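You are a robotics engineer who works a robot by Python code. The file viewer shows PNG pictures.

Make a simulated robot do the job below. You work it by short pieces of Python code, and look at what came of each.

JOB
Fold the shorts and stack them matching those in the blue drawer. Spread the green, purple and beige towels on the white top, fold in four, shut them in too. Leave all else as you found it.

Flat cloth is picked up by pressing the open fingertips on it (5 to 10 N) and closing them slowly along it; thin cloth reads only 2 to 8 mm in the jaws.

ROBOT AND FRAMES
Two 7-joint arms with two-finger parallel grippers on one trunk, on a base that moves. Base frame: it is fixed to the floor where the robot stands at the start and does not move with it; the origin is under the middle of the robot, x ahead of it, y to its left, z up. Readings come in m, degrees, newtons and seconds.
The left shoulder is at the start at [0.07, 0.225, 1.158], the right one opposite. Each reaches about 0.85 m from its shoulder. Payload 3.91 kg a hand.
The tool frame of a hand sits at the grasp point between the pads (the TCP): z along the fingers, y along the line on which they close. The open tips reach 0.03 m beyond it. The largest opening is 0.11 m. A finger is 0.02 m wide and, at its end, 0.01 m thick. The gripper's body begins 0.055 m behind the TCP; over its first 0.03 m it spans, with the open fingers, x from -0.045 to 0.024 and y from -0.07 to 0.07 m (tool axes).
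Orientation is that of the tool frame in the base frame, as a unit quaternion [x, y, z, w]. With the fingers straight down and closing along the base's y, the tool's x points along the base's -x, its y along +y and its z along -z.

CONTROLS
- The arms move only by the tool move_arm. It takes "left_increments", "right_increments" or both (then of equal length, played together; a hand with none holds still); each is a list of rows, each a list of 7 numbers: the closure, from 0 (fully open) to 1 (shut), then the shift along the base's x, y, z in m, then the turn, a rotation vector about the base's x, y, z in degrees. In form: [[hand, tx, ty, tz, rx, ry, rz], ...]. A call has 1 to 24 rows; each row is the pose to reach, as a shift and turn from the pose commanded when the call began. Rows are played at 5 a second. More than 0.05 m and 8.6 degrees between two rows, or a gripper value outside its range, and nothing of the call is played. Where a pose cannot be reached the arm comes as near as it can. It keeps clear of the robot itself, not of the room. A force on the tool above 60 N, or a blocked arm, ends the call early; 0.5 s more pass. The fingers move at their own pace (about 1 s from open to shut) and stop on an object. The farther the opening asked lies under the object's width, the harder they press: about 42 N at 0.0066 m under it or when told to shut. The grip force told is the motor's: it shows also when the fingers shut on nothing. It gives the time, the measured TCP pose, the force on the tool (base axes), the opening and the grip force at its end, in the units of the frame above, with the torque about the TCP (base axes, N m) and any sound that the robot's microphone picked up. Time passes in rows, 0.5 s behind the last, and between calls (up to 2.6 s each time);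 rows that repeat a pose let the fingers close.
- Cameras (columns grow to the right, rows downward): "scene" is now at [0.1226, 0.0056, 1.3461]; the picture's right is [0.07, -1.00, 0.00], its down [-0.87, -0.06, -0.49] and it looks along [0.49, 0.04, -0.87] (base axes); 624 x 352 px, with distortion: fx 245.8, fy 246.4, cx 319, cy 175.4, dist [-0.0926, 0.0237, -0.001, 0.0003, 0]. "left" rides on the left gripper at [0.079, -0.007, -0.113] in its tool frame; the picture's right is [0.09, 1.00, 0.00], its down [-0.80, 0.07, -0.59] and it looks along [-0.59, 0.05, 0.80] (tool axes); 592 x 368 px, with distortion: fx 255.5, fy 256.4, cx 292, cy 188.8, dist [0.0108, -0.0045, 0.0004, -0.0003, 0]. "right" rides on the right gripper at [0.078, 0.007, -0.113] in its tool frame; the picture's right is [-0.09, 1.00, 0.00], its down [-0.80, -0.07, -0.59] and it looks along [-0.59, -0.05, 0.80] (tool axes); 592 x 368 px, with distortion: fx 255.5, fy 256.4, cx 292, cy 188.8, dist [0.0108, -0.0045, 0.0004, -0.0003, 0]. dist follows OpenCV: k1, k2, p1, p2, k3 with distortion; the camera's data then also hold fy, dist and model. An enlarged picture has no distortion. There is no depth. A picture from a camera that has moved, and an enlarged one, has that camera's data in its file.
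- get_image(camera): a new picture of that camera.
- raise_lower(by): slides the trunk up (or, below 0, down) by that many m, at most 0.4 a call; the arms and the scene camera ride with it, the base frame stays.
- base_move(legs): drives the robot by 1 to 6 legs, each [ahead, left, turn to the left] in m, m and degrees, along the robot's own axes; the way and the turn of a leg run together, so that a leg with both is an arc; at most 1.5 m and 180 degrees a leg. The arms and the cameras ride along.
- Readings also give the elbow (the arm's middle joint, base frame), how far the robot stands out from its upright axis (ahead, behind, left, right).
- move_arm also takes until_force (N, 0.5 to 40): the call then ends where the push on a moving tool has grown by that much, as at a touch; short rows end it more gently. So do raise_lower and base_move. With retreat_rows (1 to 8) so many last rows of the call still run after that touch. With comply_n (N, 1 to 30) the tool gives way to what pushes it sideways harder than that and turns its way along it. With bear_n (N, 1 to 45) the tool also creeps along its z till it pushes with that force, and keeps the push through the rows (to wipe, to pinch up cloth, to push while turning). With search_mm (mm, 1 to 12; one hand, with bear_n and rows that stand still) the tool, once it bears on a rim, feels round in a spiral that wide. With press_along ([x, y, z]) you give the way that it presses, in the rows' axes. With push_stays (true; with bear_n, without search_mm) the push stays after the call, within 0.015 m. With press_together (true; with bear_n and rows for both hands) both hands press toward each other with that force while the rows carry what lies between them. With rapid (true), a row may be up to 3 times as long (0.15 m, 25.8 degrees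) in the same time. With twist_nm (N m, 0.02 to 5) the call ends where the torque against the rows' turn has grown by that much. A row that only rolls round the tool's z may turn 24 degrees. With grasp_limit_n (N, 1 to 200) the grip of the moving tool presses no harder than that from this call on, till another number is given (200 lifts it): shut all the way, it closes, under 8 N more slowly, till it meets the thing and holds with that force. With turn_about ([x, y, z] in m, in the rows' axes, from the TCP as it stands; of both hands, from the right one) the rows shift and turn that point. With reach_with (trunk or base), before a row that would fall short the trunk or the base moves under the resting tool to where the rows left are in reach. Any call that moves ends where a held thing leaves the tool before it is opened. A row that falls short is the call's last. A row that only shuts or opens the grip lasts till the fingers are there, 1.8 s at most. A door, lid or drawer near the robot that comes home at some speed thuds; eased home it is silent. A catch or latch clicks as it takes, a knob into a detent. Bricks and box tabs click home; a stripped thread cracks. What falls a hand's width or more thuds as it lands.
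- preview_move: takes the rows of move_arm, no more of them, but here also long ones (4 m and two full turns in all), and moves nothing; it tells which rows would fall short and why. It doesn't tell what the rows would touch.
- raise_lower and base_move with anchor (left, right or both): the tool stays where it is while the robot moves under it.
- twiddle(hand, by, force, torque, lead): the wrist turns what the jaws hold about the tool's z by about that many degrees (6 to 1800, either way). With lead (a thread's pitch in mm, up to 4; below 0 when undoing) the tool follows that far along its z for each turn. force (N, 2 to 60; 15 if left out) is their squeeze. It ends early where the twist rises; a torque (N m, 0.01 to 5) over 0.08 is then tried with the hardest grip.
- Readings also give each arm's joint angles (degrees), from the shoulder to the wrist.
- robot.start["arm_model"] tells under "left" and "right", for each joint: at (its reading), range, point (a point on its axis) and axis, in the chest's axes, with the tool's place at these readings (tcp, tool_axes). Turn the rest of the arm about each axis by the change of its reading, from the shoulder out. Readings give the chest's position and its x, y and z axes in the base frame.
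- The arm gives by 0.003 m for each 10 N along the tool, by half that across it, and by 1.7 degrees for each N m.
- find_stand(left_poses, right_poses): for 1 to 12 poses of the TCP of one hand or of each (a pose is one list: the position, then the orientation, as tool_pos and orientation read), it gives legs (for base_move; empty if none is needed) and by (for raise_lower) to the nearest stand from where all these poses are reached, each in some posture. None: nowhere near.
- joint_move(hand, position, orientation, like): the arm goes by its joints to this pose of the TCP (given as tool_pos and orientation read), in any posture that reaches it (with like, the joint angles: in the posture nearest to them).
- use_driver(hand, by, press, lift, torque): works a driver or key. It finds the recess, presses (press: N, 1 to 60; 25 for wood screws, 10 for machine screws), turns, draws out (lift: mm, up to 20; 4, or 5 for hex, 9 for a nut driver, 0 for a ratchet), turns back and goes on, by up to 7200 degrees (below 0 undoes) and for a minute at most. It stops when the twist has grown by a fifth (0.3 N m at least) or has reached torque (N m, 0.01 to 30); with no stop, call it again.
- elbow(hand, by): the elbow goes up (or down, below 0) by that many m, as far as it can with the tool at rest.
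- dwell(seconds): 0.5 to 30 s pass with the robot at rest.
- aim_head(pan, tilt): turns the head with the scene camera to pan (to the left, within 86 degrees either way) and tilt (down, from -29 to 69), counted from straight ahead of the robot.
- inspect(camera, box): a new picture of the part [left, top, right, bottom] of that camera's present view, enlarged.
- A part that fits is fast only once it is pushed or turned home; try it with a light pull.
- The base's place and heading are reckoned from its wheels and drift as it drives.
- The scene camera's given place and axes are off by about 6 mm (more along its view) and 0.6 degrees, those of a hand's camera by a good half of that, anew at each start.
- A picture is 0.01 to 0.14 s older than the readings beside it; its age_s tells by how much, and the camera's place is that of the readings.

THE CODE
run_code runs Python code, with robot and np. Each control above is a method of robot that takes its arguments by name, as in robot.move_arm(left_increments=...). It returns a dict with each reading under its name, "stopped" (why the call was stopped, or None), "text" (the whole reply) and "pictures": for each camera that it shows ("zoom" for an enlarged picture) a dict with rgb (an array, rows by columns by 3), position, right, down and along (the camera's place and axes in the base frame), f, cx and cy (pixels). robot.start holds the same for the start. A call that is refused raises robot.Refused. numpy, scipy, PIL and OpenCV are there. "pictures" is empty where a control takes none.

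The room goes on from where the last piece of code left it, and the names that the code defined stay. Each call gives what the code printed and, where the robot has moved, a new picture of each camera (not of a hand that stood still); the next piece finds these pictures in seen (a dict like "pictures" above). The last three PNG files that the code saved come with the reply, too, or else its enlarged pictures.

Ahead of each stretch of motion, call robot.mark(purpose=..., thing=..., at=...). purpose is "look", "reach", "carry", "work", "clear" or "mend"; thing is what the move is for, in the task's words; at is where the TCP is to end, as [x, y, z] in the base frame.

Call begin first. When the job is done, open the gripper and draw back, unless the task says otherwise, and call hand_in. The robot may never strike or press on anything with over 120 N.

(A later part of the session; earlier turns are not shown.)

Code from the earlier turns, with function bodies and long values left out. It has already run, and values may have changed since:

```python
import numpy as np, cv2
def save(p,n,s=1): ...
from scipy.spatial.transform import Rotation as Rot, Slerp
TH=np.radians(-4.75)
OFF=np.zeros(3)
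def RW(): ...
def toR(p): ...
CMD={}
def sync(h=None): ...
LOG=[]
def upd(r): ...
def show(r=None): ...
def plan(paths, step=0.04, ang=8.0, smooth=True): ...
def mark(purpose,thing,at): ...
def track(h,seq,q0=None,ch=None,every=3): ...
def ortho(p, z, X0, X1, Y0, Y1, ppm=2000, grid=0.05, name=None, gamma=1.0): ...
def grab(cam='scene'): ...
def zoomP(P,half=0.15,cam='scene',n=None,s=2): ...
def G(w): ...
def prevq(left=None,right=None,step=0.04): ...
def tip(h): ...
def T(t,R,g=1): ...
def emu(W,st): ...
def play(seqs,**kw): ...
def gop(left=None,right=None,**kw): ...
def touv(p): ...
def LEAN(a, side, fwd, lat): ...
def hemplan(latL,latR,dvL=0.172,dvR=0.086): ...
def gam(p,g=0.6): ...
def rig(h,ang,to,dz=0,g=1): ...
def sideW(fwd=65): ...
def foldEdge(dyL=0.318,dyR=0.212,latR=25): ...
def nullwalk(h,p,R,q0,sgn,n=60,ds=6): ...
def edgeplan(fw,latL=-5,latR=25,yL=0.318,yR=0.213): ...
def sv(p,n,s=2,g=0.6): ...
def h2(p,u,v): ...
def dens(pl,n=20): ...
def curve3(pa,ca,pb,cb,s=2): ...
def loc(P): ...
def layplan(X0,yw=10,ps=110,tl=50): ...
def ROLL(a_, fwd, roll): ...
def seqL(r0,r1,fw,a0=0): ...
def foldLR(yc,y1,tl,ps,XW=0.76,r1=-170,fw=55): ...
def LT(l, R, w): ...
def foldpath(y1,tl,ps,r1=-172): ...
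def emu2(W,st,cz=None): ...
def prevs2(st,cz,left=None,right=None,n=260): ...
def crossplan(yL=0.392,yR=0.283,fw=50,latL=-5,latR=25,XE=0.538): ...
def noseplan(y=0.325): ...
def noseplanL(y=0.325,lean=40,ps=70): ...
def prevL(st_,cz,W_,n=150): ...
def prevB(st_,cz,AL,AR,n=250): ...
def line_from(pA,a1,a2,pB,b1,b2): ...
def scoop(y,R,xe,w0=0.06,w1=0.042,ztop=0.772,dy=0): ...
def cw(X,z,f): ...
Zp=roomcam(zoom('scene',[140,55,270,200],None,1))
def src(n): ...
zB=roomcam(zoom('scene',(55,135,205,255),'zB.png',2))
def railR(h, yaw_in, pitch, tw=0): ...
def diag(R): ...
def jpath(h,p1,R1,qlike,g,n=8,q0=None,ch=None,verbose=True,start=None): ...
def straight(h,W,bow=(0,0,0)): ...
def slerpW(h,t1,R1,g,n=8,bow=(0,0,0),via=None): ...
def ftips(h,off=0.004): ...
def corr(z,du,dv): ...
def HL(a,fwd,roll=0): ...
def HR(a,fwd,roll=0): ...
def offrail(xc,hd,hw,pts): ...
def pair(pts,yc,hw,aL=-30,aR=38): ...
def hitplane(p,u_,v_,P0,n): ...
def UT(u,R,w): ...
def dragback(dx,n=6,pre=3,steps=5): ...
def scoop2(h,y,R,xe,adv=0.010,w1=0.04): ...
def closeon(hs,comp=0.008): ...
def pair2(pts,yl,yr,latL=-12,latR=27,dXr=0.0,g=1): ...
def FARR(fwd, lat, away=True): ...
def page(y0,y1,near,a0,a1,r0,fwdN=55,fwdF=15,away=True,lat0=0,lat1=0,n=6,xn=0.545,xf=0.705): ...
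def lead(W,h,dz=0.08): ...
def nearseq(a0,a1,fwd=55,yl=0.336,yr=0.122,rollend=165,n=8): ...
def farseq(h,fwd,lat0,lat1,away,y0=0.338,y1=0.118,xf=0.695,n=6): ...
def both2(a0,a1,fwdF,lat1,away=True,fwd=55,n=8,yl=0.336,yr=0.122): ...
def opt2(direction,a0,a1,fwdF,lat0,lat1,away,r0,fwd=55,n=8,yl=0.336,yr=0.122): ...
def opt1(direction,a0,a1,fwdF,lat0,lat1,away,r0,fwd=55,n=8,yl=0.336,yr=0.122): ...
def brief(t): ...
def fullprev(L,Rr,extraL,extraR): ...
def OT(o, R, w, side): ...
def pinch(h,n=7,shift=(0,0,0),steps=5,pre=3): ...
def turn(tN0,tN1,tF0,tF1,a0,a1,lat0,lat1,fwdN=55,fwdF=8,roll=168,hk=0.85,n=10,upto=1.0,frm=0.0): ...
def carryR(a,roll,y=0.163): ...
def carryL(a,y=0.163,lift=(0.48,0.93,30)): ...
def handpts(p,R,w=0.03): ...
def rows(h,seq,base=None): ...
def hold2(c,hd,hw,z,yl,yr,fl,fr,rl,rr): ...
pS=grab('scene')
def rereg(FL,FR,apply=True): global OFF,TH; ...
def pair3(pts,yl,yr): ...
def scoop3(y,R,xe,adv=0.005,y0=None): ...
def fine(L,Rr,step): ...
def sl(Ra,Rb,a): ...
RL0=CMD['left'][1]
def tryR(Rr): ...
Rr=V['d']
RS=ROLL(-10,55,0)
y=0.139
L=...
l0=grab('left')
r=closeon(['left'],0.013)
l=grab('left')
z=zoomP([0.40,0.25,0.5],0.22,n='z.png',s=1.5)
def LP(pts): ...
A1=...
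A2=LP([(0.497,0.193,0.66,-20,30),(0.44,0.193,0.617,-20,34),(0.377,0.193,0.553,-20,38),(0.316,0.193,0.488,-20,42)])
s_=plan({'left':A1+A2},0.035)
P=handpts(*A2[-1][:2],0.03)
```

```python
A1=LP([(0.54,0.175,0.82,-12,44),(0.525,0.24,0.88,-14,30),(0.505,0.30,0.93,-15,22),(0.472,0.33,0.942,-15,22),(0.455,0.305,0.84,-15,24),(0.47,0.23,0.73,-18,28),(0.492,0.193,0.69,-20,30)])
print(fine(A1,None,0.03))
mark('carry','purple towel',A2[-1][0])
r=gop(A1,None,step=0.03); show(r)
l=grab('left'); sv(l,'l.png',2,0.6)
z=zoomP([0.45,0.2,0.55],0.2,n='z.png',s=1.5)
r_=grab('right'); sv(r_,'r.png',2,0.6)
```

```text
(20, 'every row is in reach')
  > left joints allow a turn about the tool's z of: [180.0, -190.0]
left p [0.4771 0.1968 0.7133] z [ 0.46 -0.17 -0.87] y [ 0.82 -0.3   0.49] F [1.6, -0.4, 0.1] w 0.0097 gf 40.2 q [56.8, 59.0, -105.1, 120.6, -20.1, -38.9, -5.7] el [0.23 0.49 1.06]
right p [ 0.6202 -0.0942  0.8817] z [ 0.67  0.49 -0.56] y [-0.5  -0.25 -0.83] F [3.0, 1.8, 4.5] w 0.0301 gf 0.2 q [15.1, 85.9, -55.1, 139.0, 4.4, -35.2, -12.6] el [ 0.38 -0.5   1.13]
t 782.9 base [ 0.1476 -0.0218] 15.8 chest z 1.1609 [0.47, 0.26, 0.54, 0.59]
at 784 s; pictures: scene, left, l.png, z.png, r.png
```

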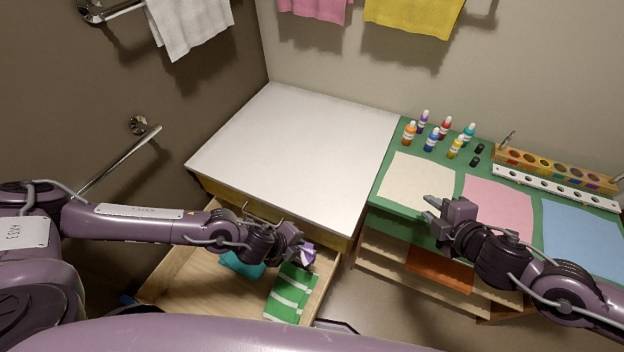

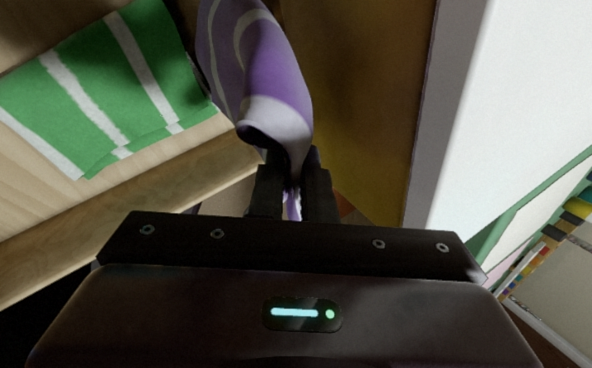

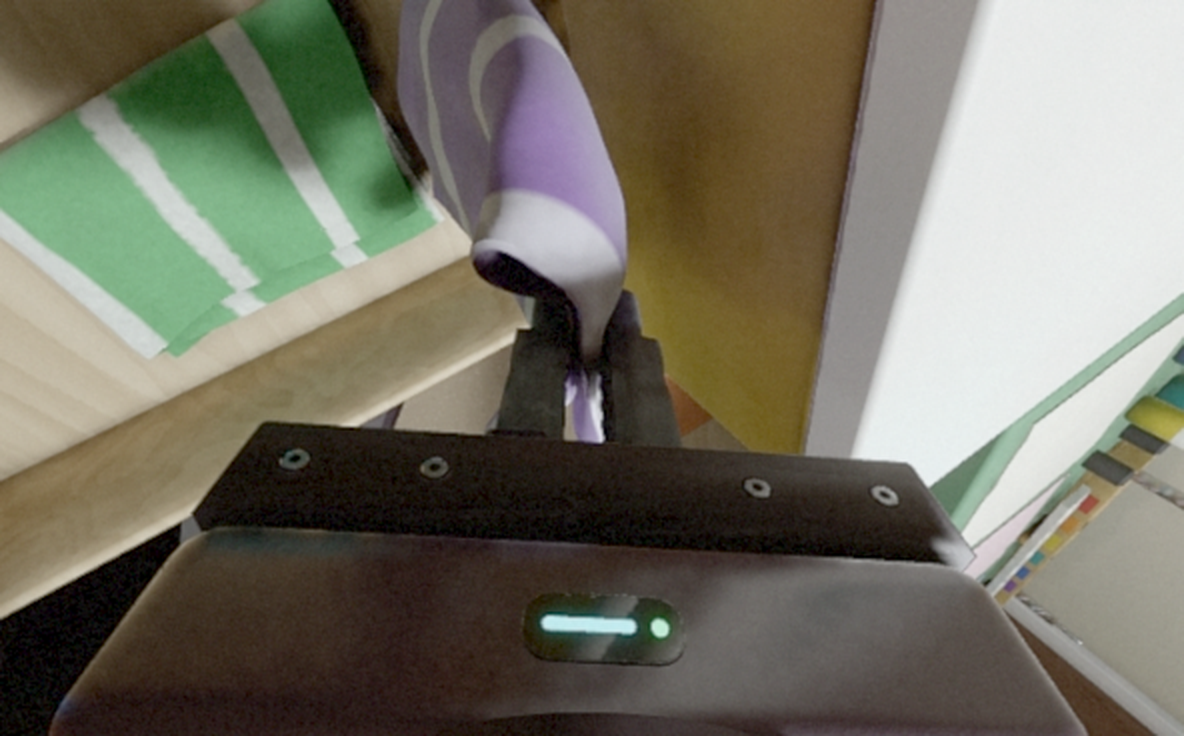

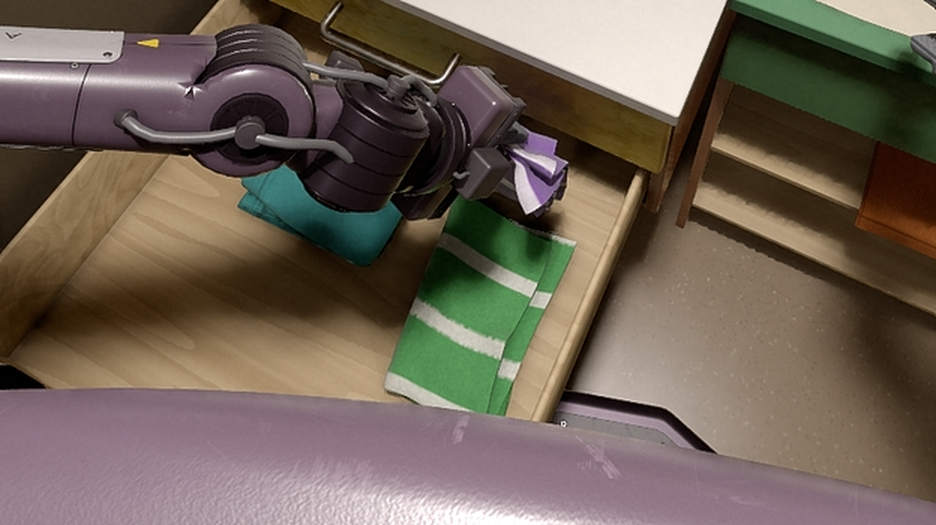

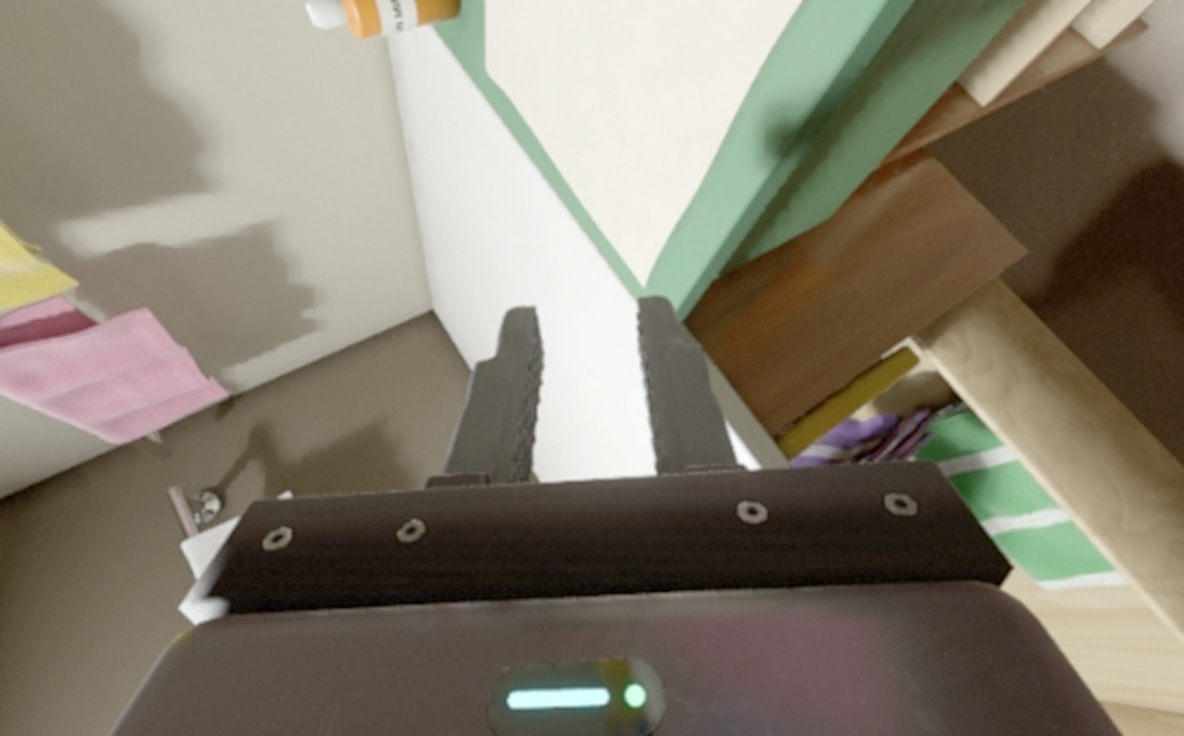

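```python
A2=LP([(0.497,0.191,0.658,-20,31),(0.443,0.191,0.619,-20,34),(0.380,0.191,0.558,-20,38),(0.318,0.191,0.490,-20,42)])
r=gop(A2,None,step=0.025); show(r)
l=grab('left'); sv(l,'l.png',2,0.6)
z=zoomP([0.40,0.2,0.47],0.17,n='z.png',s=1.5)
ortho(z,0.475,0.22,0.58,0.05,0.36,ppm=2200,grid=0.05,name='o.png',gamma=0.6);
```

```text
> left joints allow a turn about the tool's z of: [150.0, -290.0]
left p [0.2983 0.1969 0.5098] z [ 0.63 -0.23 -0.75] y [ 0.7  -0.26  0.67] F [3.2, 0.4, 0.2] w 0.0097 gf 40.4 q [19.0, 44.2, -121.9, 82.3, 46.8, -15.9, -35.3] el [0.16 0.42 0.94]
right p [ 0.6201 -0.0941  0.8816] z [ 0.67  0.49 -0.56] y [-0.5  -0.25 -0.83] F [4.0, 1.1, 4.0] w 0.0301 gf 0.1 q [15.4, 86.0, -54.9, 139.0, 3.9, -35.2, -12.1] el [ 0.38 -0.5   1.13]
t 789.1 base [ 0.1476 -0.0219] 15.8 chest z 1.1594 [0.47, 0.26, 0.5, 0.59]
at 789 s; pictures: scene, left, l.png, z.png, o.png
```

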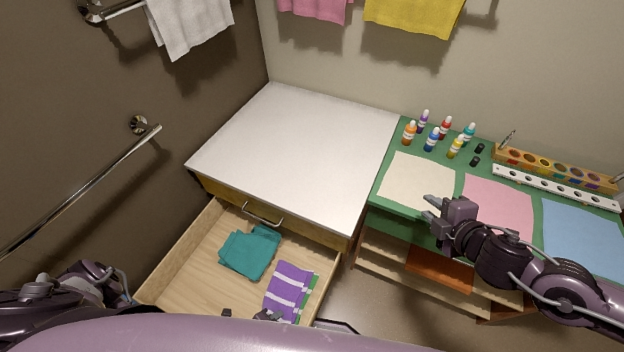

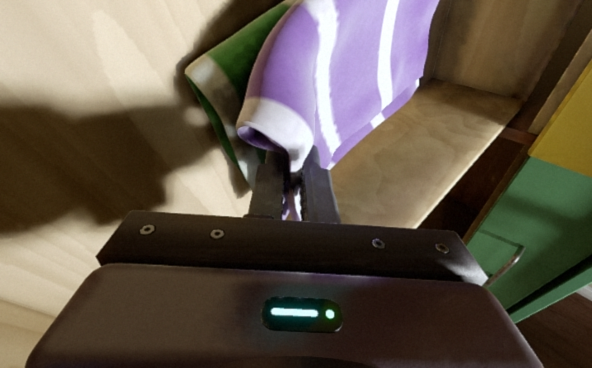

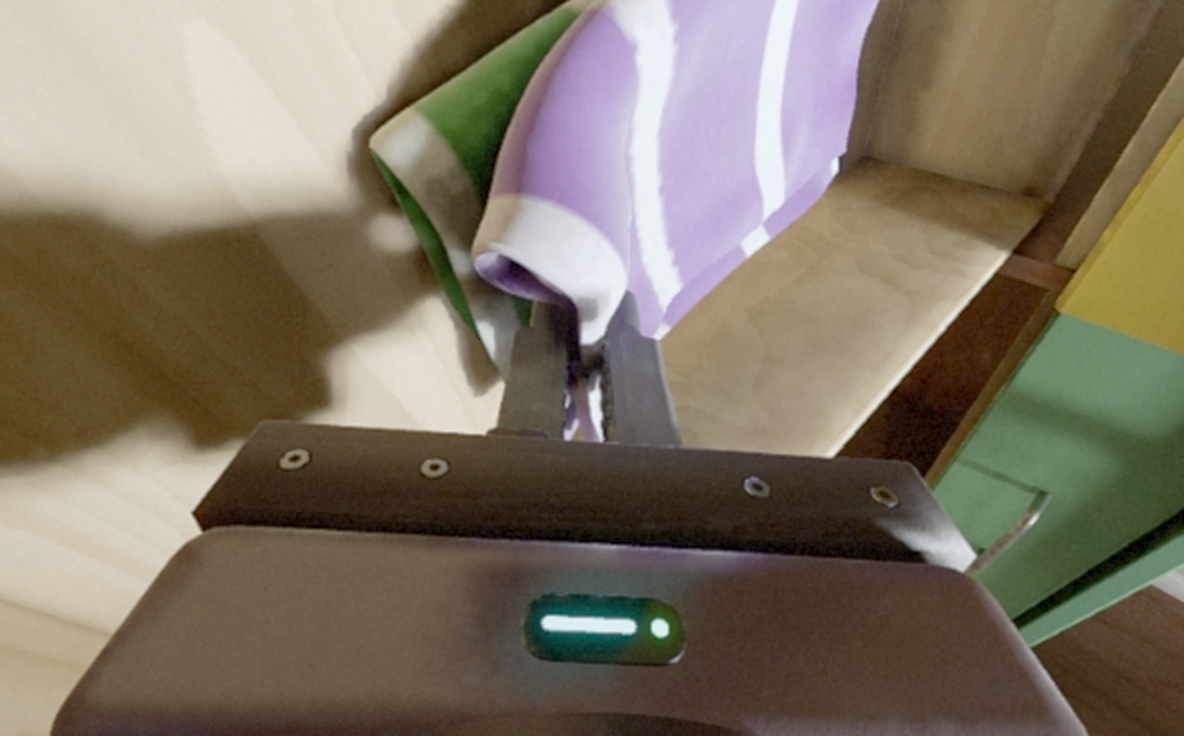

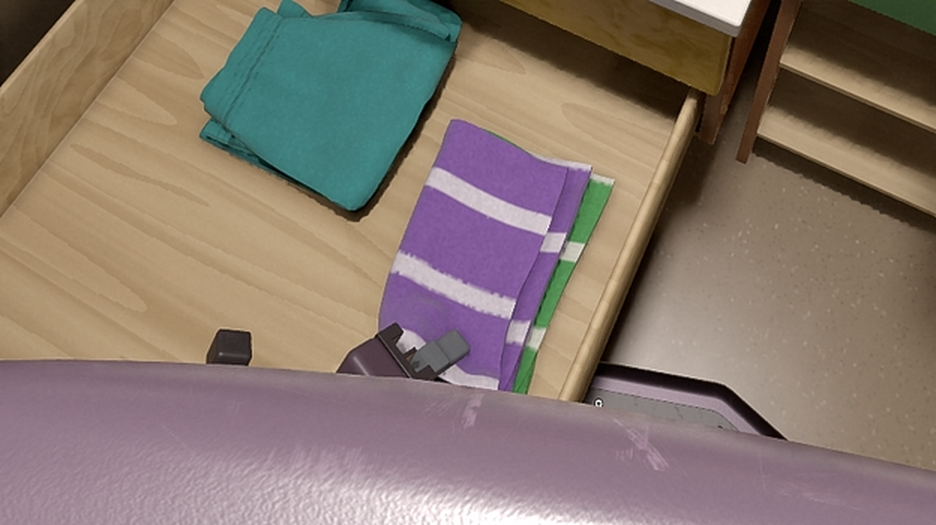

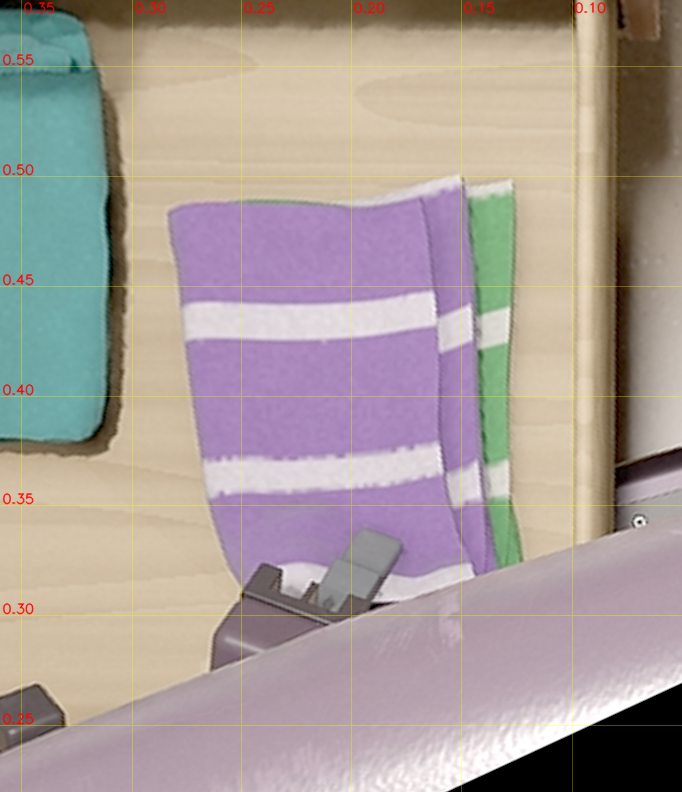

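```python
print(len(LOG))
def summ(r):
    b=r['robot x, y, heading']; p=toR([b[0],b[1],0]); s='t%.0f b(%.2f,%.2f,%.0f) cz%.2f'%(r['time_s'],p[0],p[1],b[2]-np.degrees(TH),r['chest position'][2])
    for h in('left','right'):
        R=RW().T@Rot.from_quat(r[h+'_orientation']).as_matrix(); t=toR(r[h+'_tool_pos'])+0.03*R[:,2]
        s+=' | %s z%s x%s w%.3f q%s'%(t.round(3),R[:,2].round(2),R[:,0].round(2),r[h+'_grip_width'],np.round(r[h+'_joint angles']).astype(int))
    return s
for r in LOG:
    if 640<r['time_s']<730: print(summ(r))
```

```text
206
t641 b(0.15,-0.02,10) cz1.30 | [0.719 0.336 0.831] z[ 0.24 -0.21 -0.95] x[ 0.05  0.98 -0.2 ] w0.040 q[ 53  34 -55  54 -66 -17 -10] | [0.726 0.114 0.83 ] z[ 0.18  0.45 -0.87] x[ 0.09 -0.89 -0.44] w0.040 q[ 24  -5 -12  66 -46 -61 -23]
t645 b(0.15,-0.02,10) cz1.30 | [0.696 0.34  0.946] z[ 0.14 -0.12 -0.98] x[0.99 0.02 0.14] w0.040 q[ 80  42 -85  70 -76  -2 -74] | [0.518 0.327 0.905] z[ 0.65  0.5  -0.57] x[ 0.6  -0.8  -0.01] w0.060 q[  39   -9 -100   78   35  -64  -42]
t649 b(0.15,-0.02,10) cz1.16 | [0.697 0.34  0.766] z[ 0.14 -0.12 -0.98] x[0.99 0.02 0.14] w0.040 q[ 76  41 -86  67 -72  -3 -76] | [0.545 0.34  0.791] z[ 0.65  0.49 -0.58] x[ 0.6  -0.8  -0.01] w0.040 q[ 39 -10 -93  77  29 -63 -44]
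t651 b(0.15,-0.02,10) cz1.16 | [0.696 0.34  0.766] z[ 0.14 -0.12 -0.98] x[0.99 0.02 0.14] w0.040 q[ 76  41 -86  67 -72  -3 -76] | [0.543 0.337 0.785] z[ 0.65  0.49 -0.57] x[ 0.6 -0.8 -0. ] w0.004 q[ 39 -10 -94  77  30 -63 -44]
t654 b(0.15,-0.02,10) cz1.16 | [0.697 0.33  0.766] z[ 0.14 -0.12 -0.98] x[0.99 0.02 0.14] w0.008 q[ 76  40 -86  68 -72  -4 -74] | [0.543 0.337 0.785] z[ 0.65  0.49 -0.57] x[ 0.6 -0.8 -0. ] w0.004 q[ 39 -10 -94  77  30 -63 -44]
t658 b(0.15,-0.02,10) cz1.16 | [0.697 0.158 0.811] z[ 0.13  0.41 -0.9 ] x[ 0.99 -0.06  0.12] w0.007 q[ 100   -5 -125   67  -78    4  -32] | [0.549 0.126 0.826] z[ 0.82  0.04 -0.57] x[-0.39  0.76 -0.52] w0.004 q[  72   -2 -125  106   55 -112  127]
t660 b(0.15,-0.02,10) cz1.16 | [0.693 0.147 0.781] z[ 0.13  0.53 -0.84] x[ 0.99 -0.07  0.11] w0.007 q[  94  -15 -130   57  -82    3  -31] | [0.548 0.115 0.785] z[ 0.82 -0.04 -0.57] x[-0.08  0.98 -0.2 ] w0.004 q[  67   -3 -127   99   55 -112  157]
t661 b(0.15,-0.02,10) cz1.16 | [0.693 0.148 0.78 ] z[ 0.13  0.53 -0.84] x[ 0.99 -0.07  0.11] w0.028 q[  94  -15 -130   56  -82    3  -31] | [0.548 0.116 0.785] z[ 0.82 -0.04 -0.57] x[-0.09  0.98 -0.2 ] w0.004 q[  66   -3 -127   99   55 -112  157]
t663 b(0.15,-0.02,10) cz1.16 | [0.685 0.124 0.837] z[ 0.17  0.21 -0.96] x[ 0.99 -0.04  0.17] w0.035 q[ 106    4 -120   81  -71    6  -26] | [0.548 0.116 0.785] z[ 0.82 -0.04 -0.57] x[-0.09  0.98 -0.2 ] w0.004 q[  67   -3 -127   99   55 -112  157]
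t664 b(0.15,-0.02,10) cz1.16 | [0.685 0.124 0.837] z[ 0.17  0.21 -0.96] x[ 0.99 -0.04  0.17] w0.035 q[ 106    4 -120   81  -71    6  -26] | [0.548 0.117 0.784] z[ 0.82 -0.04 -0.57] x[-0.09  0.98 -0.2 ] w0.020 q[  66   -3 -127   99   55 -112  157]
t665 b(0.15,-0.02,10) cz1.16 | [0.685 0.124 0.837] z[ 0.17  0.21 -0.96] x[ 0.99 -0.04  0.17] w0.035 q[ 106    4 -120   80  -71    6  -26] | [0.49  0.111 0.8  ] z[ 0.81  0.11 -0.57] x[-0.27  0.94 -0.2 ] w0.050 q[  73   -6 -135  112   53 -113  163]
t670 b(0.15,-0.02,10) cz1.16 | [0.527 0.158 0.768] z[ 0.79 -0.21 -0.58] x[ 0.26  0.97 -0.  ] w0.070 q[  55   62 -124  130   41  -40  -39] | [ 0.64  -0.08   0.865] z[ 0.67  0.49 -0.56] x[ 0.55 -0.83 -0.08] w0.059 q[  83   78 -120  136    2  -35   -6]
t672 b(0.15,-0.02,10) cz1.16 | [0.556 0.153 0.79 ] z[ 0.79 -0.21 -0.58] x[0.26 0.97 0.  ] w0.052 q[  60   63 -118  131   30  -44  -31] | [ 0.64  -0.08   0.864] z[ 0.67  0.49 -0.56] x[ 0.55 -0.83 -0.08] w0.059 q[  83   78 -120  136    3  -35   -6]
t674 b(0.15,-0.02,10) cz1.16 | [0.548 0.154 0.78 ] z[ 0.79 -0.21 -0.58] x[0.26 0.97 0.  ] w0.009 q[  58   62 -120  130   34  -42  -34] | [ 0.64  -0.08   0.864] z[ 0.67  0.49 -0.56] x[ 0.55 -0.83 -0.08] w0.059 q[  83   78 -120  136    3  -35   -6]
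t679 b(0.15,-0.02,10) cz1.16 | [0.5   0.193 0.662] z[ 0.52 -0.14 -0.84] x[0.26 0.97 0.  ] w0.009 q[  63   59 -123  119    1  -42   -5] | [ 0.64  -0.08   0.864] z[ 0.67  0.49 -0.56] x[ 0.55 -0.83 -0.08] w0.059 q[  83   78 -120  136    3  -35   -6]
t682 b(0.15,-0.02,10) cz1.16 | [0.318 0.193 0.46 ] z[ 0.68 -0.18 -0.71] x[ 0.26  0.97 -0.  ] w0.009 q[  11   37 -121   68   58  -18  -26] | [ 0.64  -0.08   0.864] z[ 0.67  0.49 -0.56] x[ 0.55 -0.83 -0.08] w0.059 q[  83   78 -120  136    3  -35   -6]
t683 b(0.15,-0.02,10) cz1.16 | [0.318 0.193 0.461] z[ 0.68 -0.19 -0.71] x[ 0.27  0.96 -0.  ] w0.028 q[  11   37 -122   69   57  -17  -26] | [ 0.64  -0.08   0.864] z[ 0.67  0.49 -0.56] x[ 0.55 -0.83 -0.08] w0.059 q[  83   78 -120  136    3  -35   -6]
t685 b(0.15,-0.02,10) cz1.16 | [0.28  0.218 0.577] z[ 0.48 -0.13 -0.87] x[ 0.26  0.96 -0.  ] w0.040 q[  19   64 -121  112   45  -29  -42] | [ 0.64  -0.08   0.865] z[ 0.67  0.49 -0.56] x[ 0.55 -0.83 -0.08] w0.059 q[  83   78 -120  136    3  -35   -6]
t687 b(0.15,-0.02,10) cz1.16 | [0.41  0.248 0.697] z[ 0.85 -0.23 -0.47] x[0.32 0.94 0.12] w0.060 q[  22   72 -117  116   60   -5  -54] | [ 0.64  -0.079  0.865] z[ 0.67  0.49 -0.56] x[ 0.55 -0.83 -0.08] w0.059 q[  83   78 -120  136    3  -35   -6]
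t696 b(0.17,-0.00,72) cz1.16 | [0.215 0.533 0.75 ] z[0.6  0.7  0.39] x[-0.55 -0.    0.84] w0.060 q[ 11  22 -69  56  71  36 -96] | [0.468 0.54  0.8  ] z[-0.65  0.72 -0.22] x[-0.33 -0.    0.94] w0.050 q[  72   47 -122   76   31   27 -114]
t697 b(0.17,-0.00,72) cz1.16 | [0.256 0.58  0.776] z[0.6  0.7  0.39] x[-0.55 -0.    0.84] w0.060 q[ 18  19 -68  55  64  32 -98] | [0.434 0.592 0.785] z[-0.65  0.72 -0.22] x[-0.33 -0.    0.94] w0.050 q[  68   36 -118   64   30   27 -111]
t698 b(0.17,-0.00,72) cz1.16 | [0.255 0.58  0.776] z[0.6  0.7  0.39] x[-0.55 -0.    0.84] w0.060 q[ 18  19 -68  55  64  32 -98] | [0.439 0.598 0.785] z[-0.65  0.72 -0.22] x[-0.33 -0.    0.94] w0.050 q[  67   35 -117   62   30   28 -111]
t701 b(0.17,-0.00,72) cz1.16 | [0.257 0.583 0.781] z[0.59 0.7  0.39] x[-0.55  0.    0.84] w0.004 q[ 18  20 -69  57  64  30 -99] | [0.435 0.601 0.784] z[-0.81  0.54 -0.24] x[-0.29 -0.    0.96] w0.008 q[  65   27 -114   44   28   50 -105]
t704 b(0.17,-0.00,72) cz1.16 | [0.288 0.507 1.16 ] z[ 0.8   0.6  -0.03] x[-0.6   0.8   0.09] w0.004 q[ 48  62 -42 139 -19 -36 -10] | [0.463 0.443 1.159] z[-0.67  0.74 -0.04] x[0.73 0.67 0.14] w0.003 q[ 93  87 -91 123  -4  25  -8]
t717 b(0.15,-0.02,16) cz1.30 | [0.931 0.317 1.198] z[ 0.92 -0.38 -0.06] x[ 0.38  0.92 -0.  ] w0.004 q[ 66  29 -53  56 -20  12 -32] | [0.929 0.122 1.199] z[ 0.64  0.76 -0.07] x[ 0.76 -0.65 -0.  ] w0.003 q[ 85  40 -98  79   8  -5  -2]
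t721 b(0.15,-0.02,16) cz1.30 | [0.599 0.32  0.807] z[ 0.71 -0.42 -0.56] x[0.51 0.86 0.  ] w0.004 q[ 24  60 -65  88  -8  10 -42] | [0.598 0.121 0.808] z[ 0.28  0.77 -0.57] x[ 0.94 -0.34 -0.  ] w0.003 q[  60   37 -120   95   16  -14  -23]
t722 b(0.15,-0.02,16) cz1.30 | [0.545 0.317 0.777] z[ 0.66 -0.39 -0.64] x[ 0.5   0.86 -0.  ] w0.004 q[ 19  64 -67  92  -6   6 -42] | [0.541 0.121 0.779] z[ 0.24  0.73 -0.64] x[ 0.95 -0.31 -0.  ] w0.003 q[  58   34 -123   97   15  -20  -25]
t724 b(0.15,-0.02,16) cz1.30 | [0.547 0.316 0.779] z[ 0.66 -0.38 -0.64] x[0.5  0.86 0.  ] w0.020 q[ 19  64 -67  93  -6   5 -42] | [0.541 0.119 0.78 ] z[ 0.24  0.73 -0.64] x[ 0.95 -0.31 -0.  ] w0.020 q[  58   34 -123   98   14  -20  -25]
t726 b(0.15,-0.02,16) cz1.30 | [0.523 0.322 0.773] z[ 0.73 -0.21 -0.65] x[ 0.15  0.98 -0.14] w0.060 q[  9  65 -64  99   6  -7 -27] | [0.517 0.09  0.774] z[ 0.66  0.45 -0.6 ] x[ 0.34 -0.89 -0.3 ] w0.060 q[  34   26 -116   96   57  -49  -19]
t728 b(0.15,-0.02,16) cz1.30 | [0.55  0.318 0.787] z[ 0.73 -0.21 -0.65] x[ 0.15  0.98 -0.14] w0.036 q[ 12  63 -62 100   2  -9 -26] | [0.551 0.109 0.787] z[ 0.66  0.45 -0.6 ] x[ 0.34 -0.89 -0.3 ] w0.036 q[  36   26 -112   96   48  -50  -15]
at 789 s; pictures: none, as the robot has not moved
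```

```python
for r in LOG:
    if 520<r['time_s']<640: print(summ(r))
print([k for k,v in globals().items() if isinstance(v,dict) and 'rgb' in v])
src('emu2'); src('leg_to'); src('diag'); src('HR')
```

```text
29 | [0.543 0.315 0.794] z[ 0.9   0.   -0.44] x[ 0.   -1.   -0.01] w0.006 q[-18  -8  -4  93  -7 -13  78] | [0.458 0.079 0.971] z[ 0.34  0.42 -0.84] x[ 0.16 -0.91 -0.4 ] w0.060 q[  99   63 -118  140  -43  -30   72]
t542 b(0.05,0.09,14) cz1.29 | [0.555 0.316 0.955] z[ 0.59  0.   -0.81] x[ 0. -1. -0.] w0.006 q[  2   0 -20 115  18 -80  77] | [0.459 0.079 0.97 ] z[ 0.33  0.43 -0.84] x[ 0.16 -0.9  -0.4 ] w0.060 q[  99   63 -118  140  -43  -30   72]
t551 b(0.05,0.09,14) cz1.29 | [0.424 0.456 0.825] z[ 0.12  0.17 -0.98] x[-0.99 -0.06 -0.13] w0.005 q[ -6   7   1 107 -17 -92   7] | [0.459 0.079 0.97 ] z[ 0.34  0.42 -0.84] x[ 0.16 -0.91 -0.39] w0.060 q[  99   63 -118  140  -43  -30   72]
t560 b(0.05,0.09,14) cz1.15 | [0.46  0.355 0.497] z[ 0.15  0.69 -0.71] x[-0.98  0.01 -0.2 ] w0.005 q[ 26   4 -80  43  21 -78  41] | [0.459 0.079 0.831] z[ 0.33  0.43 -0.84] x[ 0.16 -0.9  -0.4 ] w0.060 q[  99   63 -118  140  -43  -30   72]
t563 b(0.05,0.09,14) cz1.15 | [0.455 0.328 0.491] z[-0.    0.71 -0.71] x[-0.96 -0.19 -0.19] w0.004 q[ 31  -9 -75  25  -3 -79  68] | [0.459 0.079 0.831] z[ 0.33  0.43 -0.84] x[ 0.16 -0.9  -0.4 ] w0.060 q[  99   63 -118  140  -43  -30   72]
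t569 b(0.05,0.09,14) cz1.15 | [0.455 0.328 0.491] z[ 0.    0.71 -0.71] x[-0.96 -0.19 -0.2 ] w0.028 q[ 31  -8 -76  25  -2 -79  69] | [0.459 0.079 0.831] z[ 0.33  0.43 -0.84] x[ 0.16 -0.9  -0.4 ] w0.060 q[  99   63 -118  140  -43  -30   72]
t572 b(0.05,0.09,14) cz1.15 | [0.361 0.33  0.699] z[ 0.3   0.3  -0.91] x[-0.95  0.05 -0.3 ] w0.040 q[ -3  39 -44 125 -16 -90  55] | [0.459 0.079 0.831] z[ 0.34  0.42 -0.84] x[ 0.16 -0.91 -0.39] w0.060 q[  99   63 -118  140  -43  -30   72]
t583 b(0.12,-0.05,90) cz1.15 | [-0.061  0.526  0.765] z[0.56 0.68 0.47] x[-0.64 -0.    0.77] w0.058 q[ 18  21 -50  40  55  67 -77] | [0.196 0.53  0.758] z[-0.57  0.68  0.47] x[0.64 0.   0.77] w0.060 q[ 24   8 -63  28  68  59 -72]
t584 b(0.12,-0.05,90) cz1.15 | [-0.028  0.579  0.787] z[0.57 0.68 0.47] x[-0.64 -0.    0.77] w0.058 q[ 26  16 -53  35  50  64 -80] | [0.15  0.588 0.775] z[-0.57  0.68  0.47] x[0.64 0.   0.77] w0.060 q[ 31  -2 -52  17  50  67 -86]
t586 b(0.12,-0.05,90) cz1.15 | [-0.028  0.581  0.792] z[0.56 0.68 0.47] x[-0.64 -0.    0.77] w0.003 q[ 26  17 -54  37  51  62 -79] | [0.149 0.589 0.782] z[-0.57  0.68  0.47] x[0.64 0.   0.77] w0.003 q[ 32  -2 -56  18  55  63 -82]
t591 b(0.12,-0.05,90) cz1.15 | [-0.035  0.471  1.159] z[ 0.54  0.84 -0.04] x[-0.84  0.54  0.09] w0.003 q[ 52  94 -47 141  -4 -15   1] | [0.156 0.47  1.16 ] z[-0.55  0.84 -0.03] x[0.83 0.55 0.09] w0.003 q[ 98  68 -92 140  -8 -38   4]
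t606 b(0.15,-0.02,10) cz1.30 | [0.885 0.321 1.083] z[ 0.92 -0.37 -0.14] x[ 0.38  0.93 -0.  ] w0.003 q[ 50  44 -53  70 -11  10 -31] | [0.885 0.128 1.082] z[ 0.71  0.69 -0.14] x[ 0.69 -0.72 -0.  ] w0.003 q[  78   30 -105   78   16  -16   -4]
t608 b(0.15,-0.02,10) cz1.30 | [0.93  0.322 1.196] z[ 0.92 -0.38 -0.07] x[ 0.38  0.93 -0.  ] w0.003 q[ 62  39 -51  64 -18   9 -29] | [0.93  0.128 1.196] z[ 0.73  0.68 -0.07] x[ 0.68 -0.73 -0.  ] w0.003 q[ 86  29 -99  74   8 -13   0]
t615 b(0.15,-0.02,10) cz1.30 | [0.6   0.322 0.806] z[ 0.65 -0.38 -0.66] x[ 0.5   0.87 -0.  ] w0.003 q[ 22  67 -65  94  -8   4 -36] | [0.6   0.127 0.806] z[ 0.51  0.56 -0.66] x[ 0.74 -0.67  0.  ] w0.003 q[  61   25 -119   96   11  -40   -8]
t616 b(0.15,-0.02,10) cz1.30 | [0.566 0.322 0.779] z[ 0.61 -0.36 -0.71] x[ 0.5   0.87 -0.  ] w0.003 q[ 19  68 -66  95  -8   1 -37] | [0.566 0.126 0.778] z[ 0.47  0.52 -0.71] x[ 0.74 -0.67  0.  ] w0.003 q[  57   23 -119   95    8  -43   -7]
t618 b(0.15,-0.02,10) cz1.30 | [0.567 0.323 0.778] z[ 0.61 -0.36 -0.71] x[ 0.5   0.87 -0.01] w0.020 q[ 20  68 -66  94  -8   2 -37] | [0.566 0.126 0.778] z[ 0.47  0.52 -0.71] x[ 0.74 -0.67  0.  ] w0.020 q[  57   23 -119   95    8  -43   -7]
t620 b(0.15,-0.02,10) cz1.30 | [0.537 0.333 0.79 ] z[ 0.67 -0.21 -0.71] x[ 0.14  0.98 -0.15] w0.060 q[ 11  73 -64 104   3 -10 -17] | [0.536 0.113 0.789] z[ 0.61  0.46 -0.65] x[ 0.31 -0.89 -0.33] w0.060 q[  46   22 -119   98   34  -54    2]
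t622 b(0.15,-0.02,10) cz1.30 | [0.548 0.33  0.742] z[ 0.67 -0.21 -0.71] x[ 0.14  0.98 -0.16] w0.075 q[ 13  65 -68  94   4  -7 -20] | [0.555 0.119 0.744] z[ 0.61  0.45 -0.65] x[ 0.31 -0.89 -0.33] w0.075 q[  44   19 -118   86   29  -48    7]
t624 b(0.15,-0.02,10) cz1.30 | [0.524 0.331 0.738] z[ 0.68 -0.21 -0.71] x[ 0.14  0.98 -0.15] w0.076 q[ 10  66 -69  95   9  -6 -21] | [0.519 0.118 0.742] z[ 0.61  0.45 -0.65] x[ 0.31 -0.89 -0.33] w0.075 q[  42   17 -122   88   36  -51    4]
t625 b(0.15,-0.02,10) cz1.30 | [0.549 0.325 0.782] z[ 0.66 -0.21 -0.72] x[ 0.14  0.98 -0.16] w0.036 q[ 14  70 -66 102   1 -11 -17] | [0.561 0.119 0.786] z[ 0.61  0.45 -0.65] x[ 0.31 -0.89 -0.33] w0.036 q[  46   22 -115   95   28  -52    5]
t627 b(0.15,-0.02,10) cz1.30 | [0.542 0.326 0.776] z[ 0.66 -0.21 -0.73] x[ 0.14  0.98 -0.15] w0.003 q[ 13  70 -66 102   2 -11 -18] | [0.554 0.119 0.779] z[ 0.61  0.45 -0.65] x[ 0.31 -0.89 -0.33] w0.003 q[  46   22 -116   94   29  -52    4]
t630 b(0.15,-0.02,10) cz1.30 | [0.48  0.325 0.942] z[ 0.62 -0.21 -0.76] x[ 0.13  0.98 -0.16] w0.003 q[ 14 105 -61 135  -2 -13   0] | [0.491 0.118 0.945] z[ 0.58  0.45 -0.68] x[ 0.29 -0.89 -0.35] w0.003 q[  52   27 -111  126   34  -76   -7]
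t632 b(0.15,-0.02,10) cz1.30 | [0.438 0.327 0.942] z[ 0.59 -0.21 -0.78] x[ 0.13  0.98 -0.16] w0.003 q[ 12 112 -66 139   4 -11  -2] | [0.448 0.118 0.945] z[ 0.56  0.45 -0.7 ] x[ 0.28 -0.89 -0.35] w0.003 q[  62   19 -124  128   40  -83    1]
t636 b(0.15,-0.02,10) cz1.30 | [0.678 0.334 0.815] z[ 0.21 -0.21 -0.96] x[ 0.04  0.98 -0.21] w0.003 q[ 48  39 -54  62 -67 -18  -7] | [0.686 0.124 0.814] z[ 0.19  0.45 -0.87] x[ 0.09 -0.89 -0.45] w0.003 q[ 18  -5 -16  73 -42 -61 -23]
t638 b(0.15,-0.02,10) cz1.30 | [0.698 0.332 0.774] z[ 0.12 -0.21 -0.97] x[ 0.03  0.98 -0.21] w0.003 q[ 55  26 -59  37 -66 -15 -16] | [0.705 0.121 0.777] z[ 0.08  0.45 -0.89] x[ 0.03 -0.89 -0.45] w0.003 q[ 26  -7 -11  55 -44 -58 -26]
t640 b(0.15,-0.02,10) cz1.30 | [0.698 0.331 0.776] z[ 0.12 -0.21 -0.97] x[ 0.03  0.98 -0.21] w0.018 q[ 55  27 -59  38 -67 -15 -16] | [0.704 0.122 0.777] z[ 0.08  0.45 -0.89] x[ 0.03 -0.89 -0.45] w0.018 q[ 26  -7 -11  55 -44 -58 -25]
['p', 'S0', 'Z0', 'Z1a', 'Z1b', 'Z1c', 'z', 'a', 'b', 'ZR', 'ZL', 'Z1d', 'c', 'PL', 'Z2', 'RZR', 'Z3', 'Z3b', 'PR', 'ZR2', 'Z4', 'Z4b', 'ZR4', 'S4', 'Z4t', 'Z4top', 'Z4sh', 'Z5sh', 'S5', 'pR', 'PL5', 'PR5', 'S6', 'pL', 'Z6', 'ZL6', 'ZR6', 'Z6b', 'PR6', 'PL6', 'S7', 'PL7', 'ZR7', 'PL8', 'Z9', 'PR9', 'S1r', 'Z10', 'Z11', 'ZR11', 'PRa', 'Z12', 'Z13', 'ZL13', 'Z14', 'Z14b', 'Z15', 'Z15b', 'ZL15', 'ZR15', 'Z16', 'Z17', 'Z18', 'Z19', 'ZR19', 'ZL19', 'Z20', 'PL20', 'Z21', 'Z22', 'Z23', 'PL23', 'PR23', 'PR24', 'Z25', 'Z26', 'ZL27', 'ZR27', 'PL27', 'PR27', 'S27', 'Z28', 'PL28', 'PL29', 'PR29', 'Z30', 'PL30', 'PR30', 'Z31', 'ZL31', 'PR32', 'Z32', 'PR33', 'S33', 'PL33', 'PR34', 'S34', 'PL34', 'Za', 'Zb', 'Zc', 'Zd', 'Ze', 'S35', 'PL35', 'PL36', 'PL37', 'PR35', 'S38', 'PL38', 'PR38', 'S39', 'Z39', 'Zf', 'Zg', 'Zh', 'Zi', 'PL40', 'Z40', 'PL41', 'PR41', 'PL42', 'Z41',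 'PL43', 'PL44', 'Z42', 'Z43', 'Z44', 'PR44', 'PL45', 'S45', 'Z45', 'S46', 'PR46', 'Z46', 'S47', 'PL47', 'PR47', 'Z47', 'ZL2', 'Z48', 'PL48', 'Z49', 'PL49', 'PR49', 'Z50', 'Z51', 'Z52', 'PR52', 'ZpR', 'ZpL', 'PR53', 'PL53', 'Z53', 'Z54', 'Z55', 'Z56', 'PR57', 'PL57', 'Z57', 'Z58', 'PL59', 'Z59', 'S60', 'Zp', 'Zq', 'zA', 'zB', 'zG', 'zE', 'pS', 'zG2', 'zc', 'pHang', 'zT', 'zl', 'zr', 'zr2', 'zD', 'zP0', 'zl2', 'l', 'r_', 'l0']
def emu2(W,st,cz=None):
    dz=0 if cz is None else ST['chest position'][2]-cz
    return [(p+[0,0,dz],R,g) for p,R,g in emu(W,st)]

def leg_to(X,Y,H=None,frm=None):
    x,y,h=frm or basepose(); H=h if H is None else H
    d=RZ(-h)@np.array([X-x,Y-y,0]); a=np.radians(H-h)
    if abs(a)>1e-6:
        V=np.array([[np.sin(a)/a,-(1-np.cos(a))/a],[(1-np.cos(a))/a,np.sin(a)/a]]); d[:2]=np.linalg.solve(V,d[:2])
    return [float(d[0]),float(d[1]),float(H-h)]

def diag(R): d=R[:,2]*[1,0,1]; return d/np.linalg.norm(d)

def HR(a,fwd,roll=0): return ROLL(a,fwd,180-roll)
at 789 s; pictures: none, as the robot has not moved
```

```python
for k in('zB','pS','zA','Zp','Zq','S60','zG','zE'):
    v=globals()[k]; print(k,np.round(v['position'],2),np.round(v['along'],2),v['rgb'].shape,round(v['f']))
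sv(zB,'a.png',1.5,0.7); sv(pS,'b.png',2,0.7); sv(Zp,'c.png',1.5,0.7)
print(TH*180/np.pi,OFF)
```

```text
zB [0.16 0.14 1.34] [ 0.45  0.28 -0.85] (350, 624, 3) 657
pS [0.27 0.02 1.5 ] [ 0.56  0.26 -0.79] (352, 624, 3) 246
zA [0.16 0.14 1.34] [ 0.45  0.28 -0.85] (350, 624, 3) 540
Zp [0.16 0.14 1.34] [ 0.45  0.28 -0.85] (350, 624, 3) 560
Zq [0.24 0.28 0.8 ] [ 0.8   0.26 -0.54] (373, 592, 3) 458
S60 [0.16 0.14 1.34] [ 0.45  0.28 -0.85] (352, 624, 3) 246
zG [0.21 0.13 1.51] [ 0.23  0.67 -0.71] (350, 624, 3) 1607
zE [0.12 0.1  1.37] [-0.    0.76 -0.64] (350, 624, 3) 562
-4.75 [0. 0. 0.]
at 789 s; pictures: a.png, b.png, c.png
```

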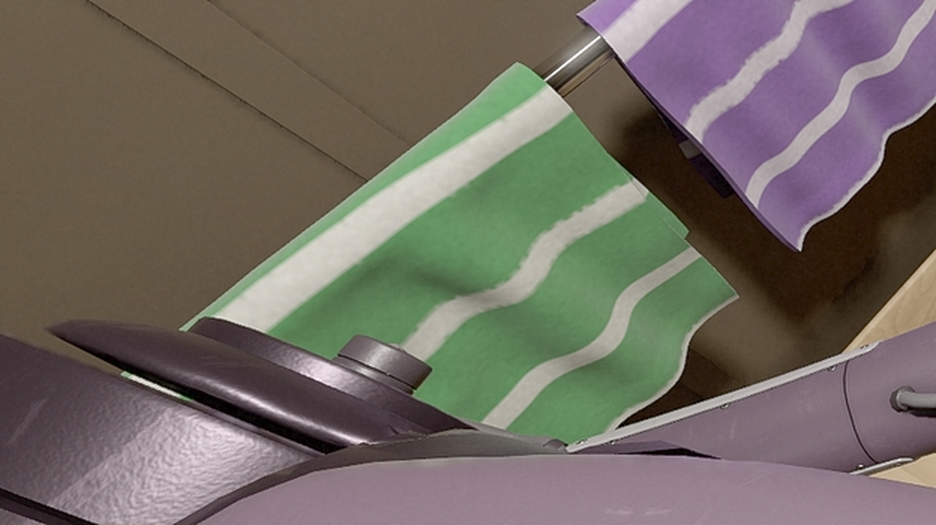

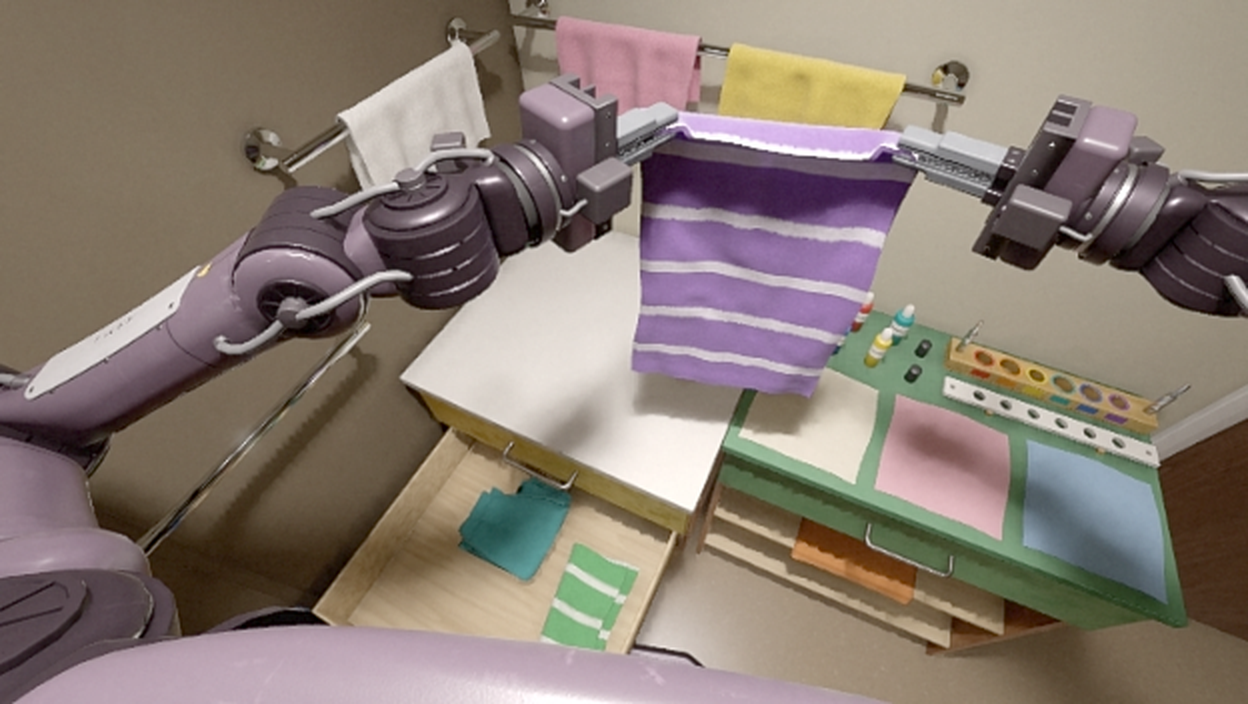

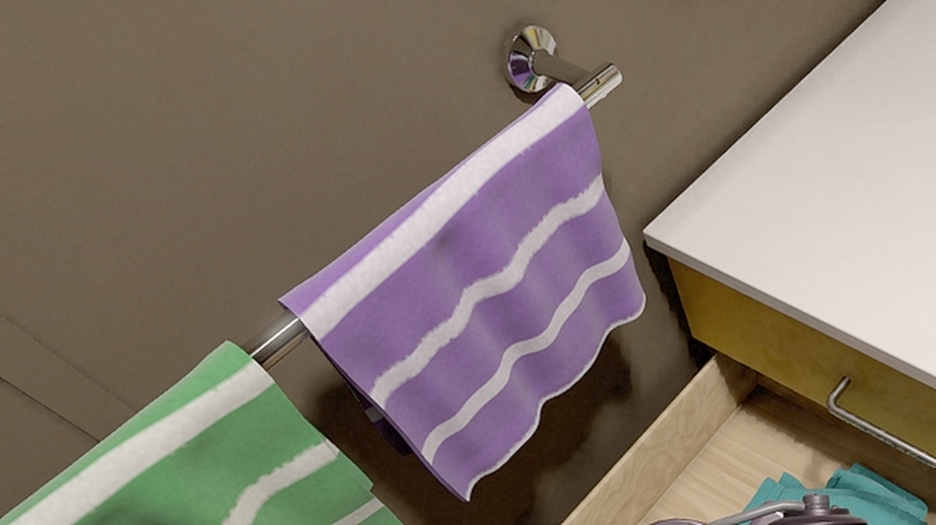

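```python
R0=CMD['left'][1]; t0=tip('left')
rel=[T(t0,R0,G(0.02)),T(t0,R0,G(0.028)),T(t0+[-0.003,0.001,0],R0,G(0.028))]
L=[T([0.300,0.197,0.492],ROLL(-20,36,0),G(0.028)),T([0.281,0.204,0.500],ROLL(-20,30,0),G(0.028)),T([0.272,0.21,0.54],ROLL(-18,28,0),G(0.035)),T([0.33,0.23,0.63],ROLL(-15,45,0),G(0.05)),T([0.41,0.25,0.70],ROLL(-12,62,0),G(0.06))]
s_=plan({'left':L},[0.012,0.015,0.03,0.04,0.04])
for p_,R_,g_ in s_['left'][:8]:
    P=handpts(p_,R_,0.03); Q=P[P[:,2]<0.62]; print(Q[np.argmin(Q[:,0])].round(3) if len(Q) else None)
print(prevq(rel+L,None))
mark('clear','purple towel',L[-1][0])
r=play({'left':rel+s_['left']}); show(r)
z=zoomP([0.40,0.25,0.47],0.2,n='z.png',s=1.5)
mark('reach','beige towel',[-0.45,0.55,0.91])
r=upd(robot.raise_lower(by=0.14)); sync()
r=upd(robot.aim_head(pan=86,tilt=35)); sync()
c=grab(); sv(c,'sc.png',2,0.7)
```

```text
[0.16  0.2   0.572]
[0.153 0.203 0.585]
[0.146 0.205 0.6  ]
[0.15  0.203 0.593]
[0.155 0.206 0.618]
[0.188 0.208 0.613]
[0.304 0.223 0.604]
None
every row is in reach
  > left joints allow a turn about the tool's z of: [130.0, -220.0]
left p [0.3836 0.2548 0.711 ] z [ 0.86 -0.18 -0.47] y [ 0.46 -0.1   0.88] F [3.8, 1.2, -1.2] w 0.0602 gf 0.0 q [25.6, 70.1, -115.7, 115.9, 56.1, -7.3, -46.3] el [0.12 0.49 1.05]
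right p [ 0.62   -0.0939  0.8816] z [ 0.67  0.49 -0.56] y [-0.5  -0.25 -0.83] F [2.7, -0.1, 4.2] w 0.0301 gf 0.1 q [15.3, 85.9, -55.0, 138.9, 4.0, -35.2, -12.3] el [ 0.38 -0.5   1.13]
t 792.8 base [ 0.1476 -0.0218] 15.8 chest z 1.1601 [0.47, 0.26, 0.58, 0.59]
at 797 s; pictures: scene, right, left, z.png, sc.png
```

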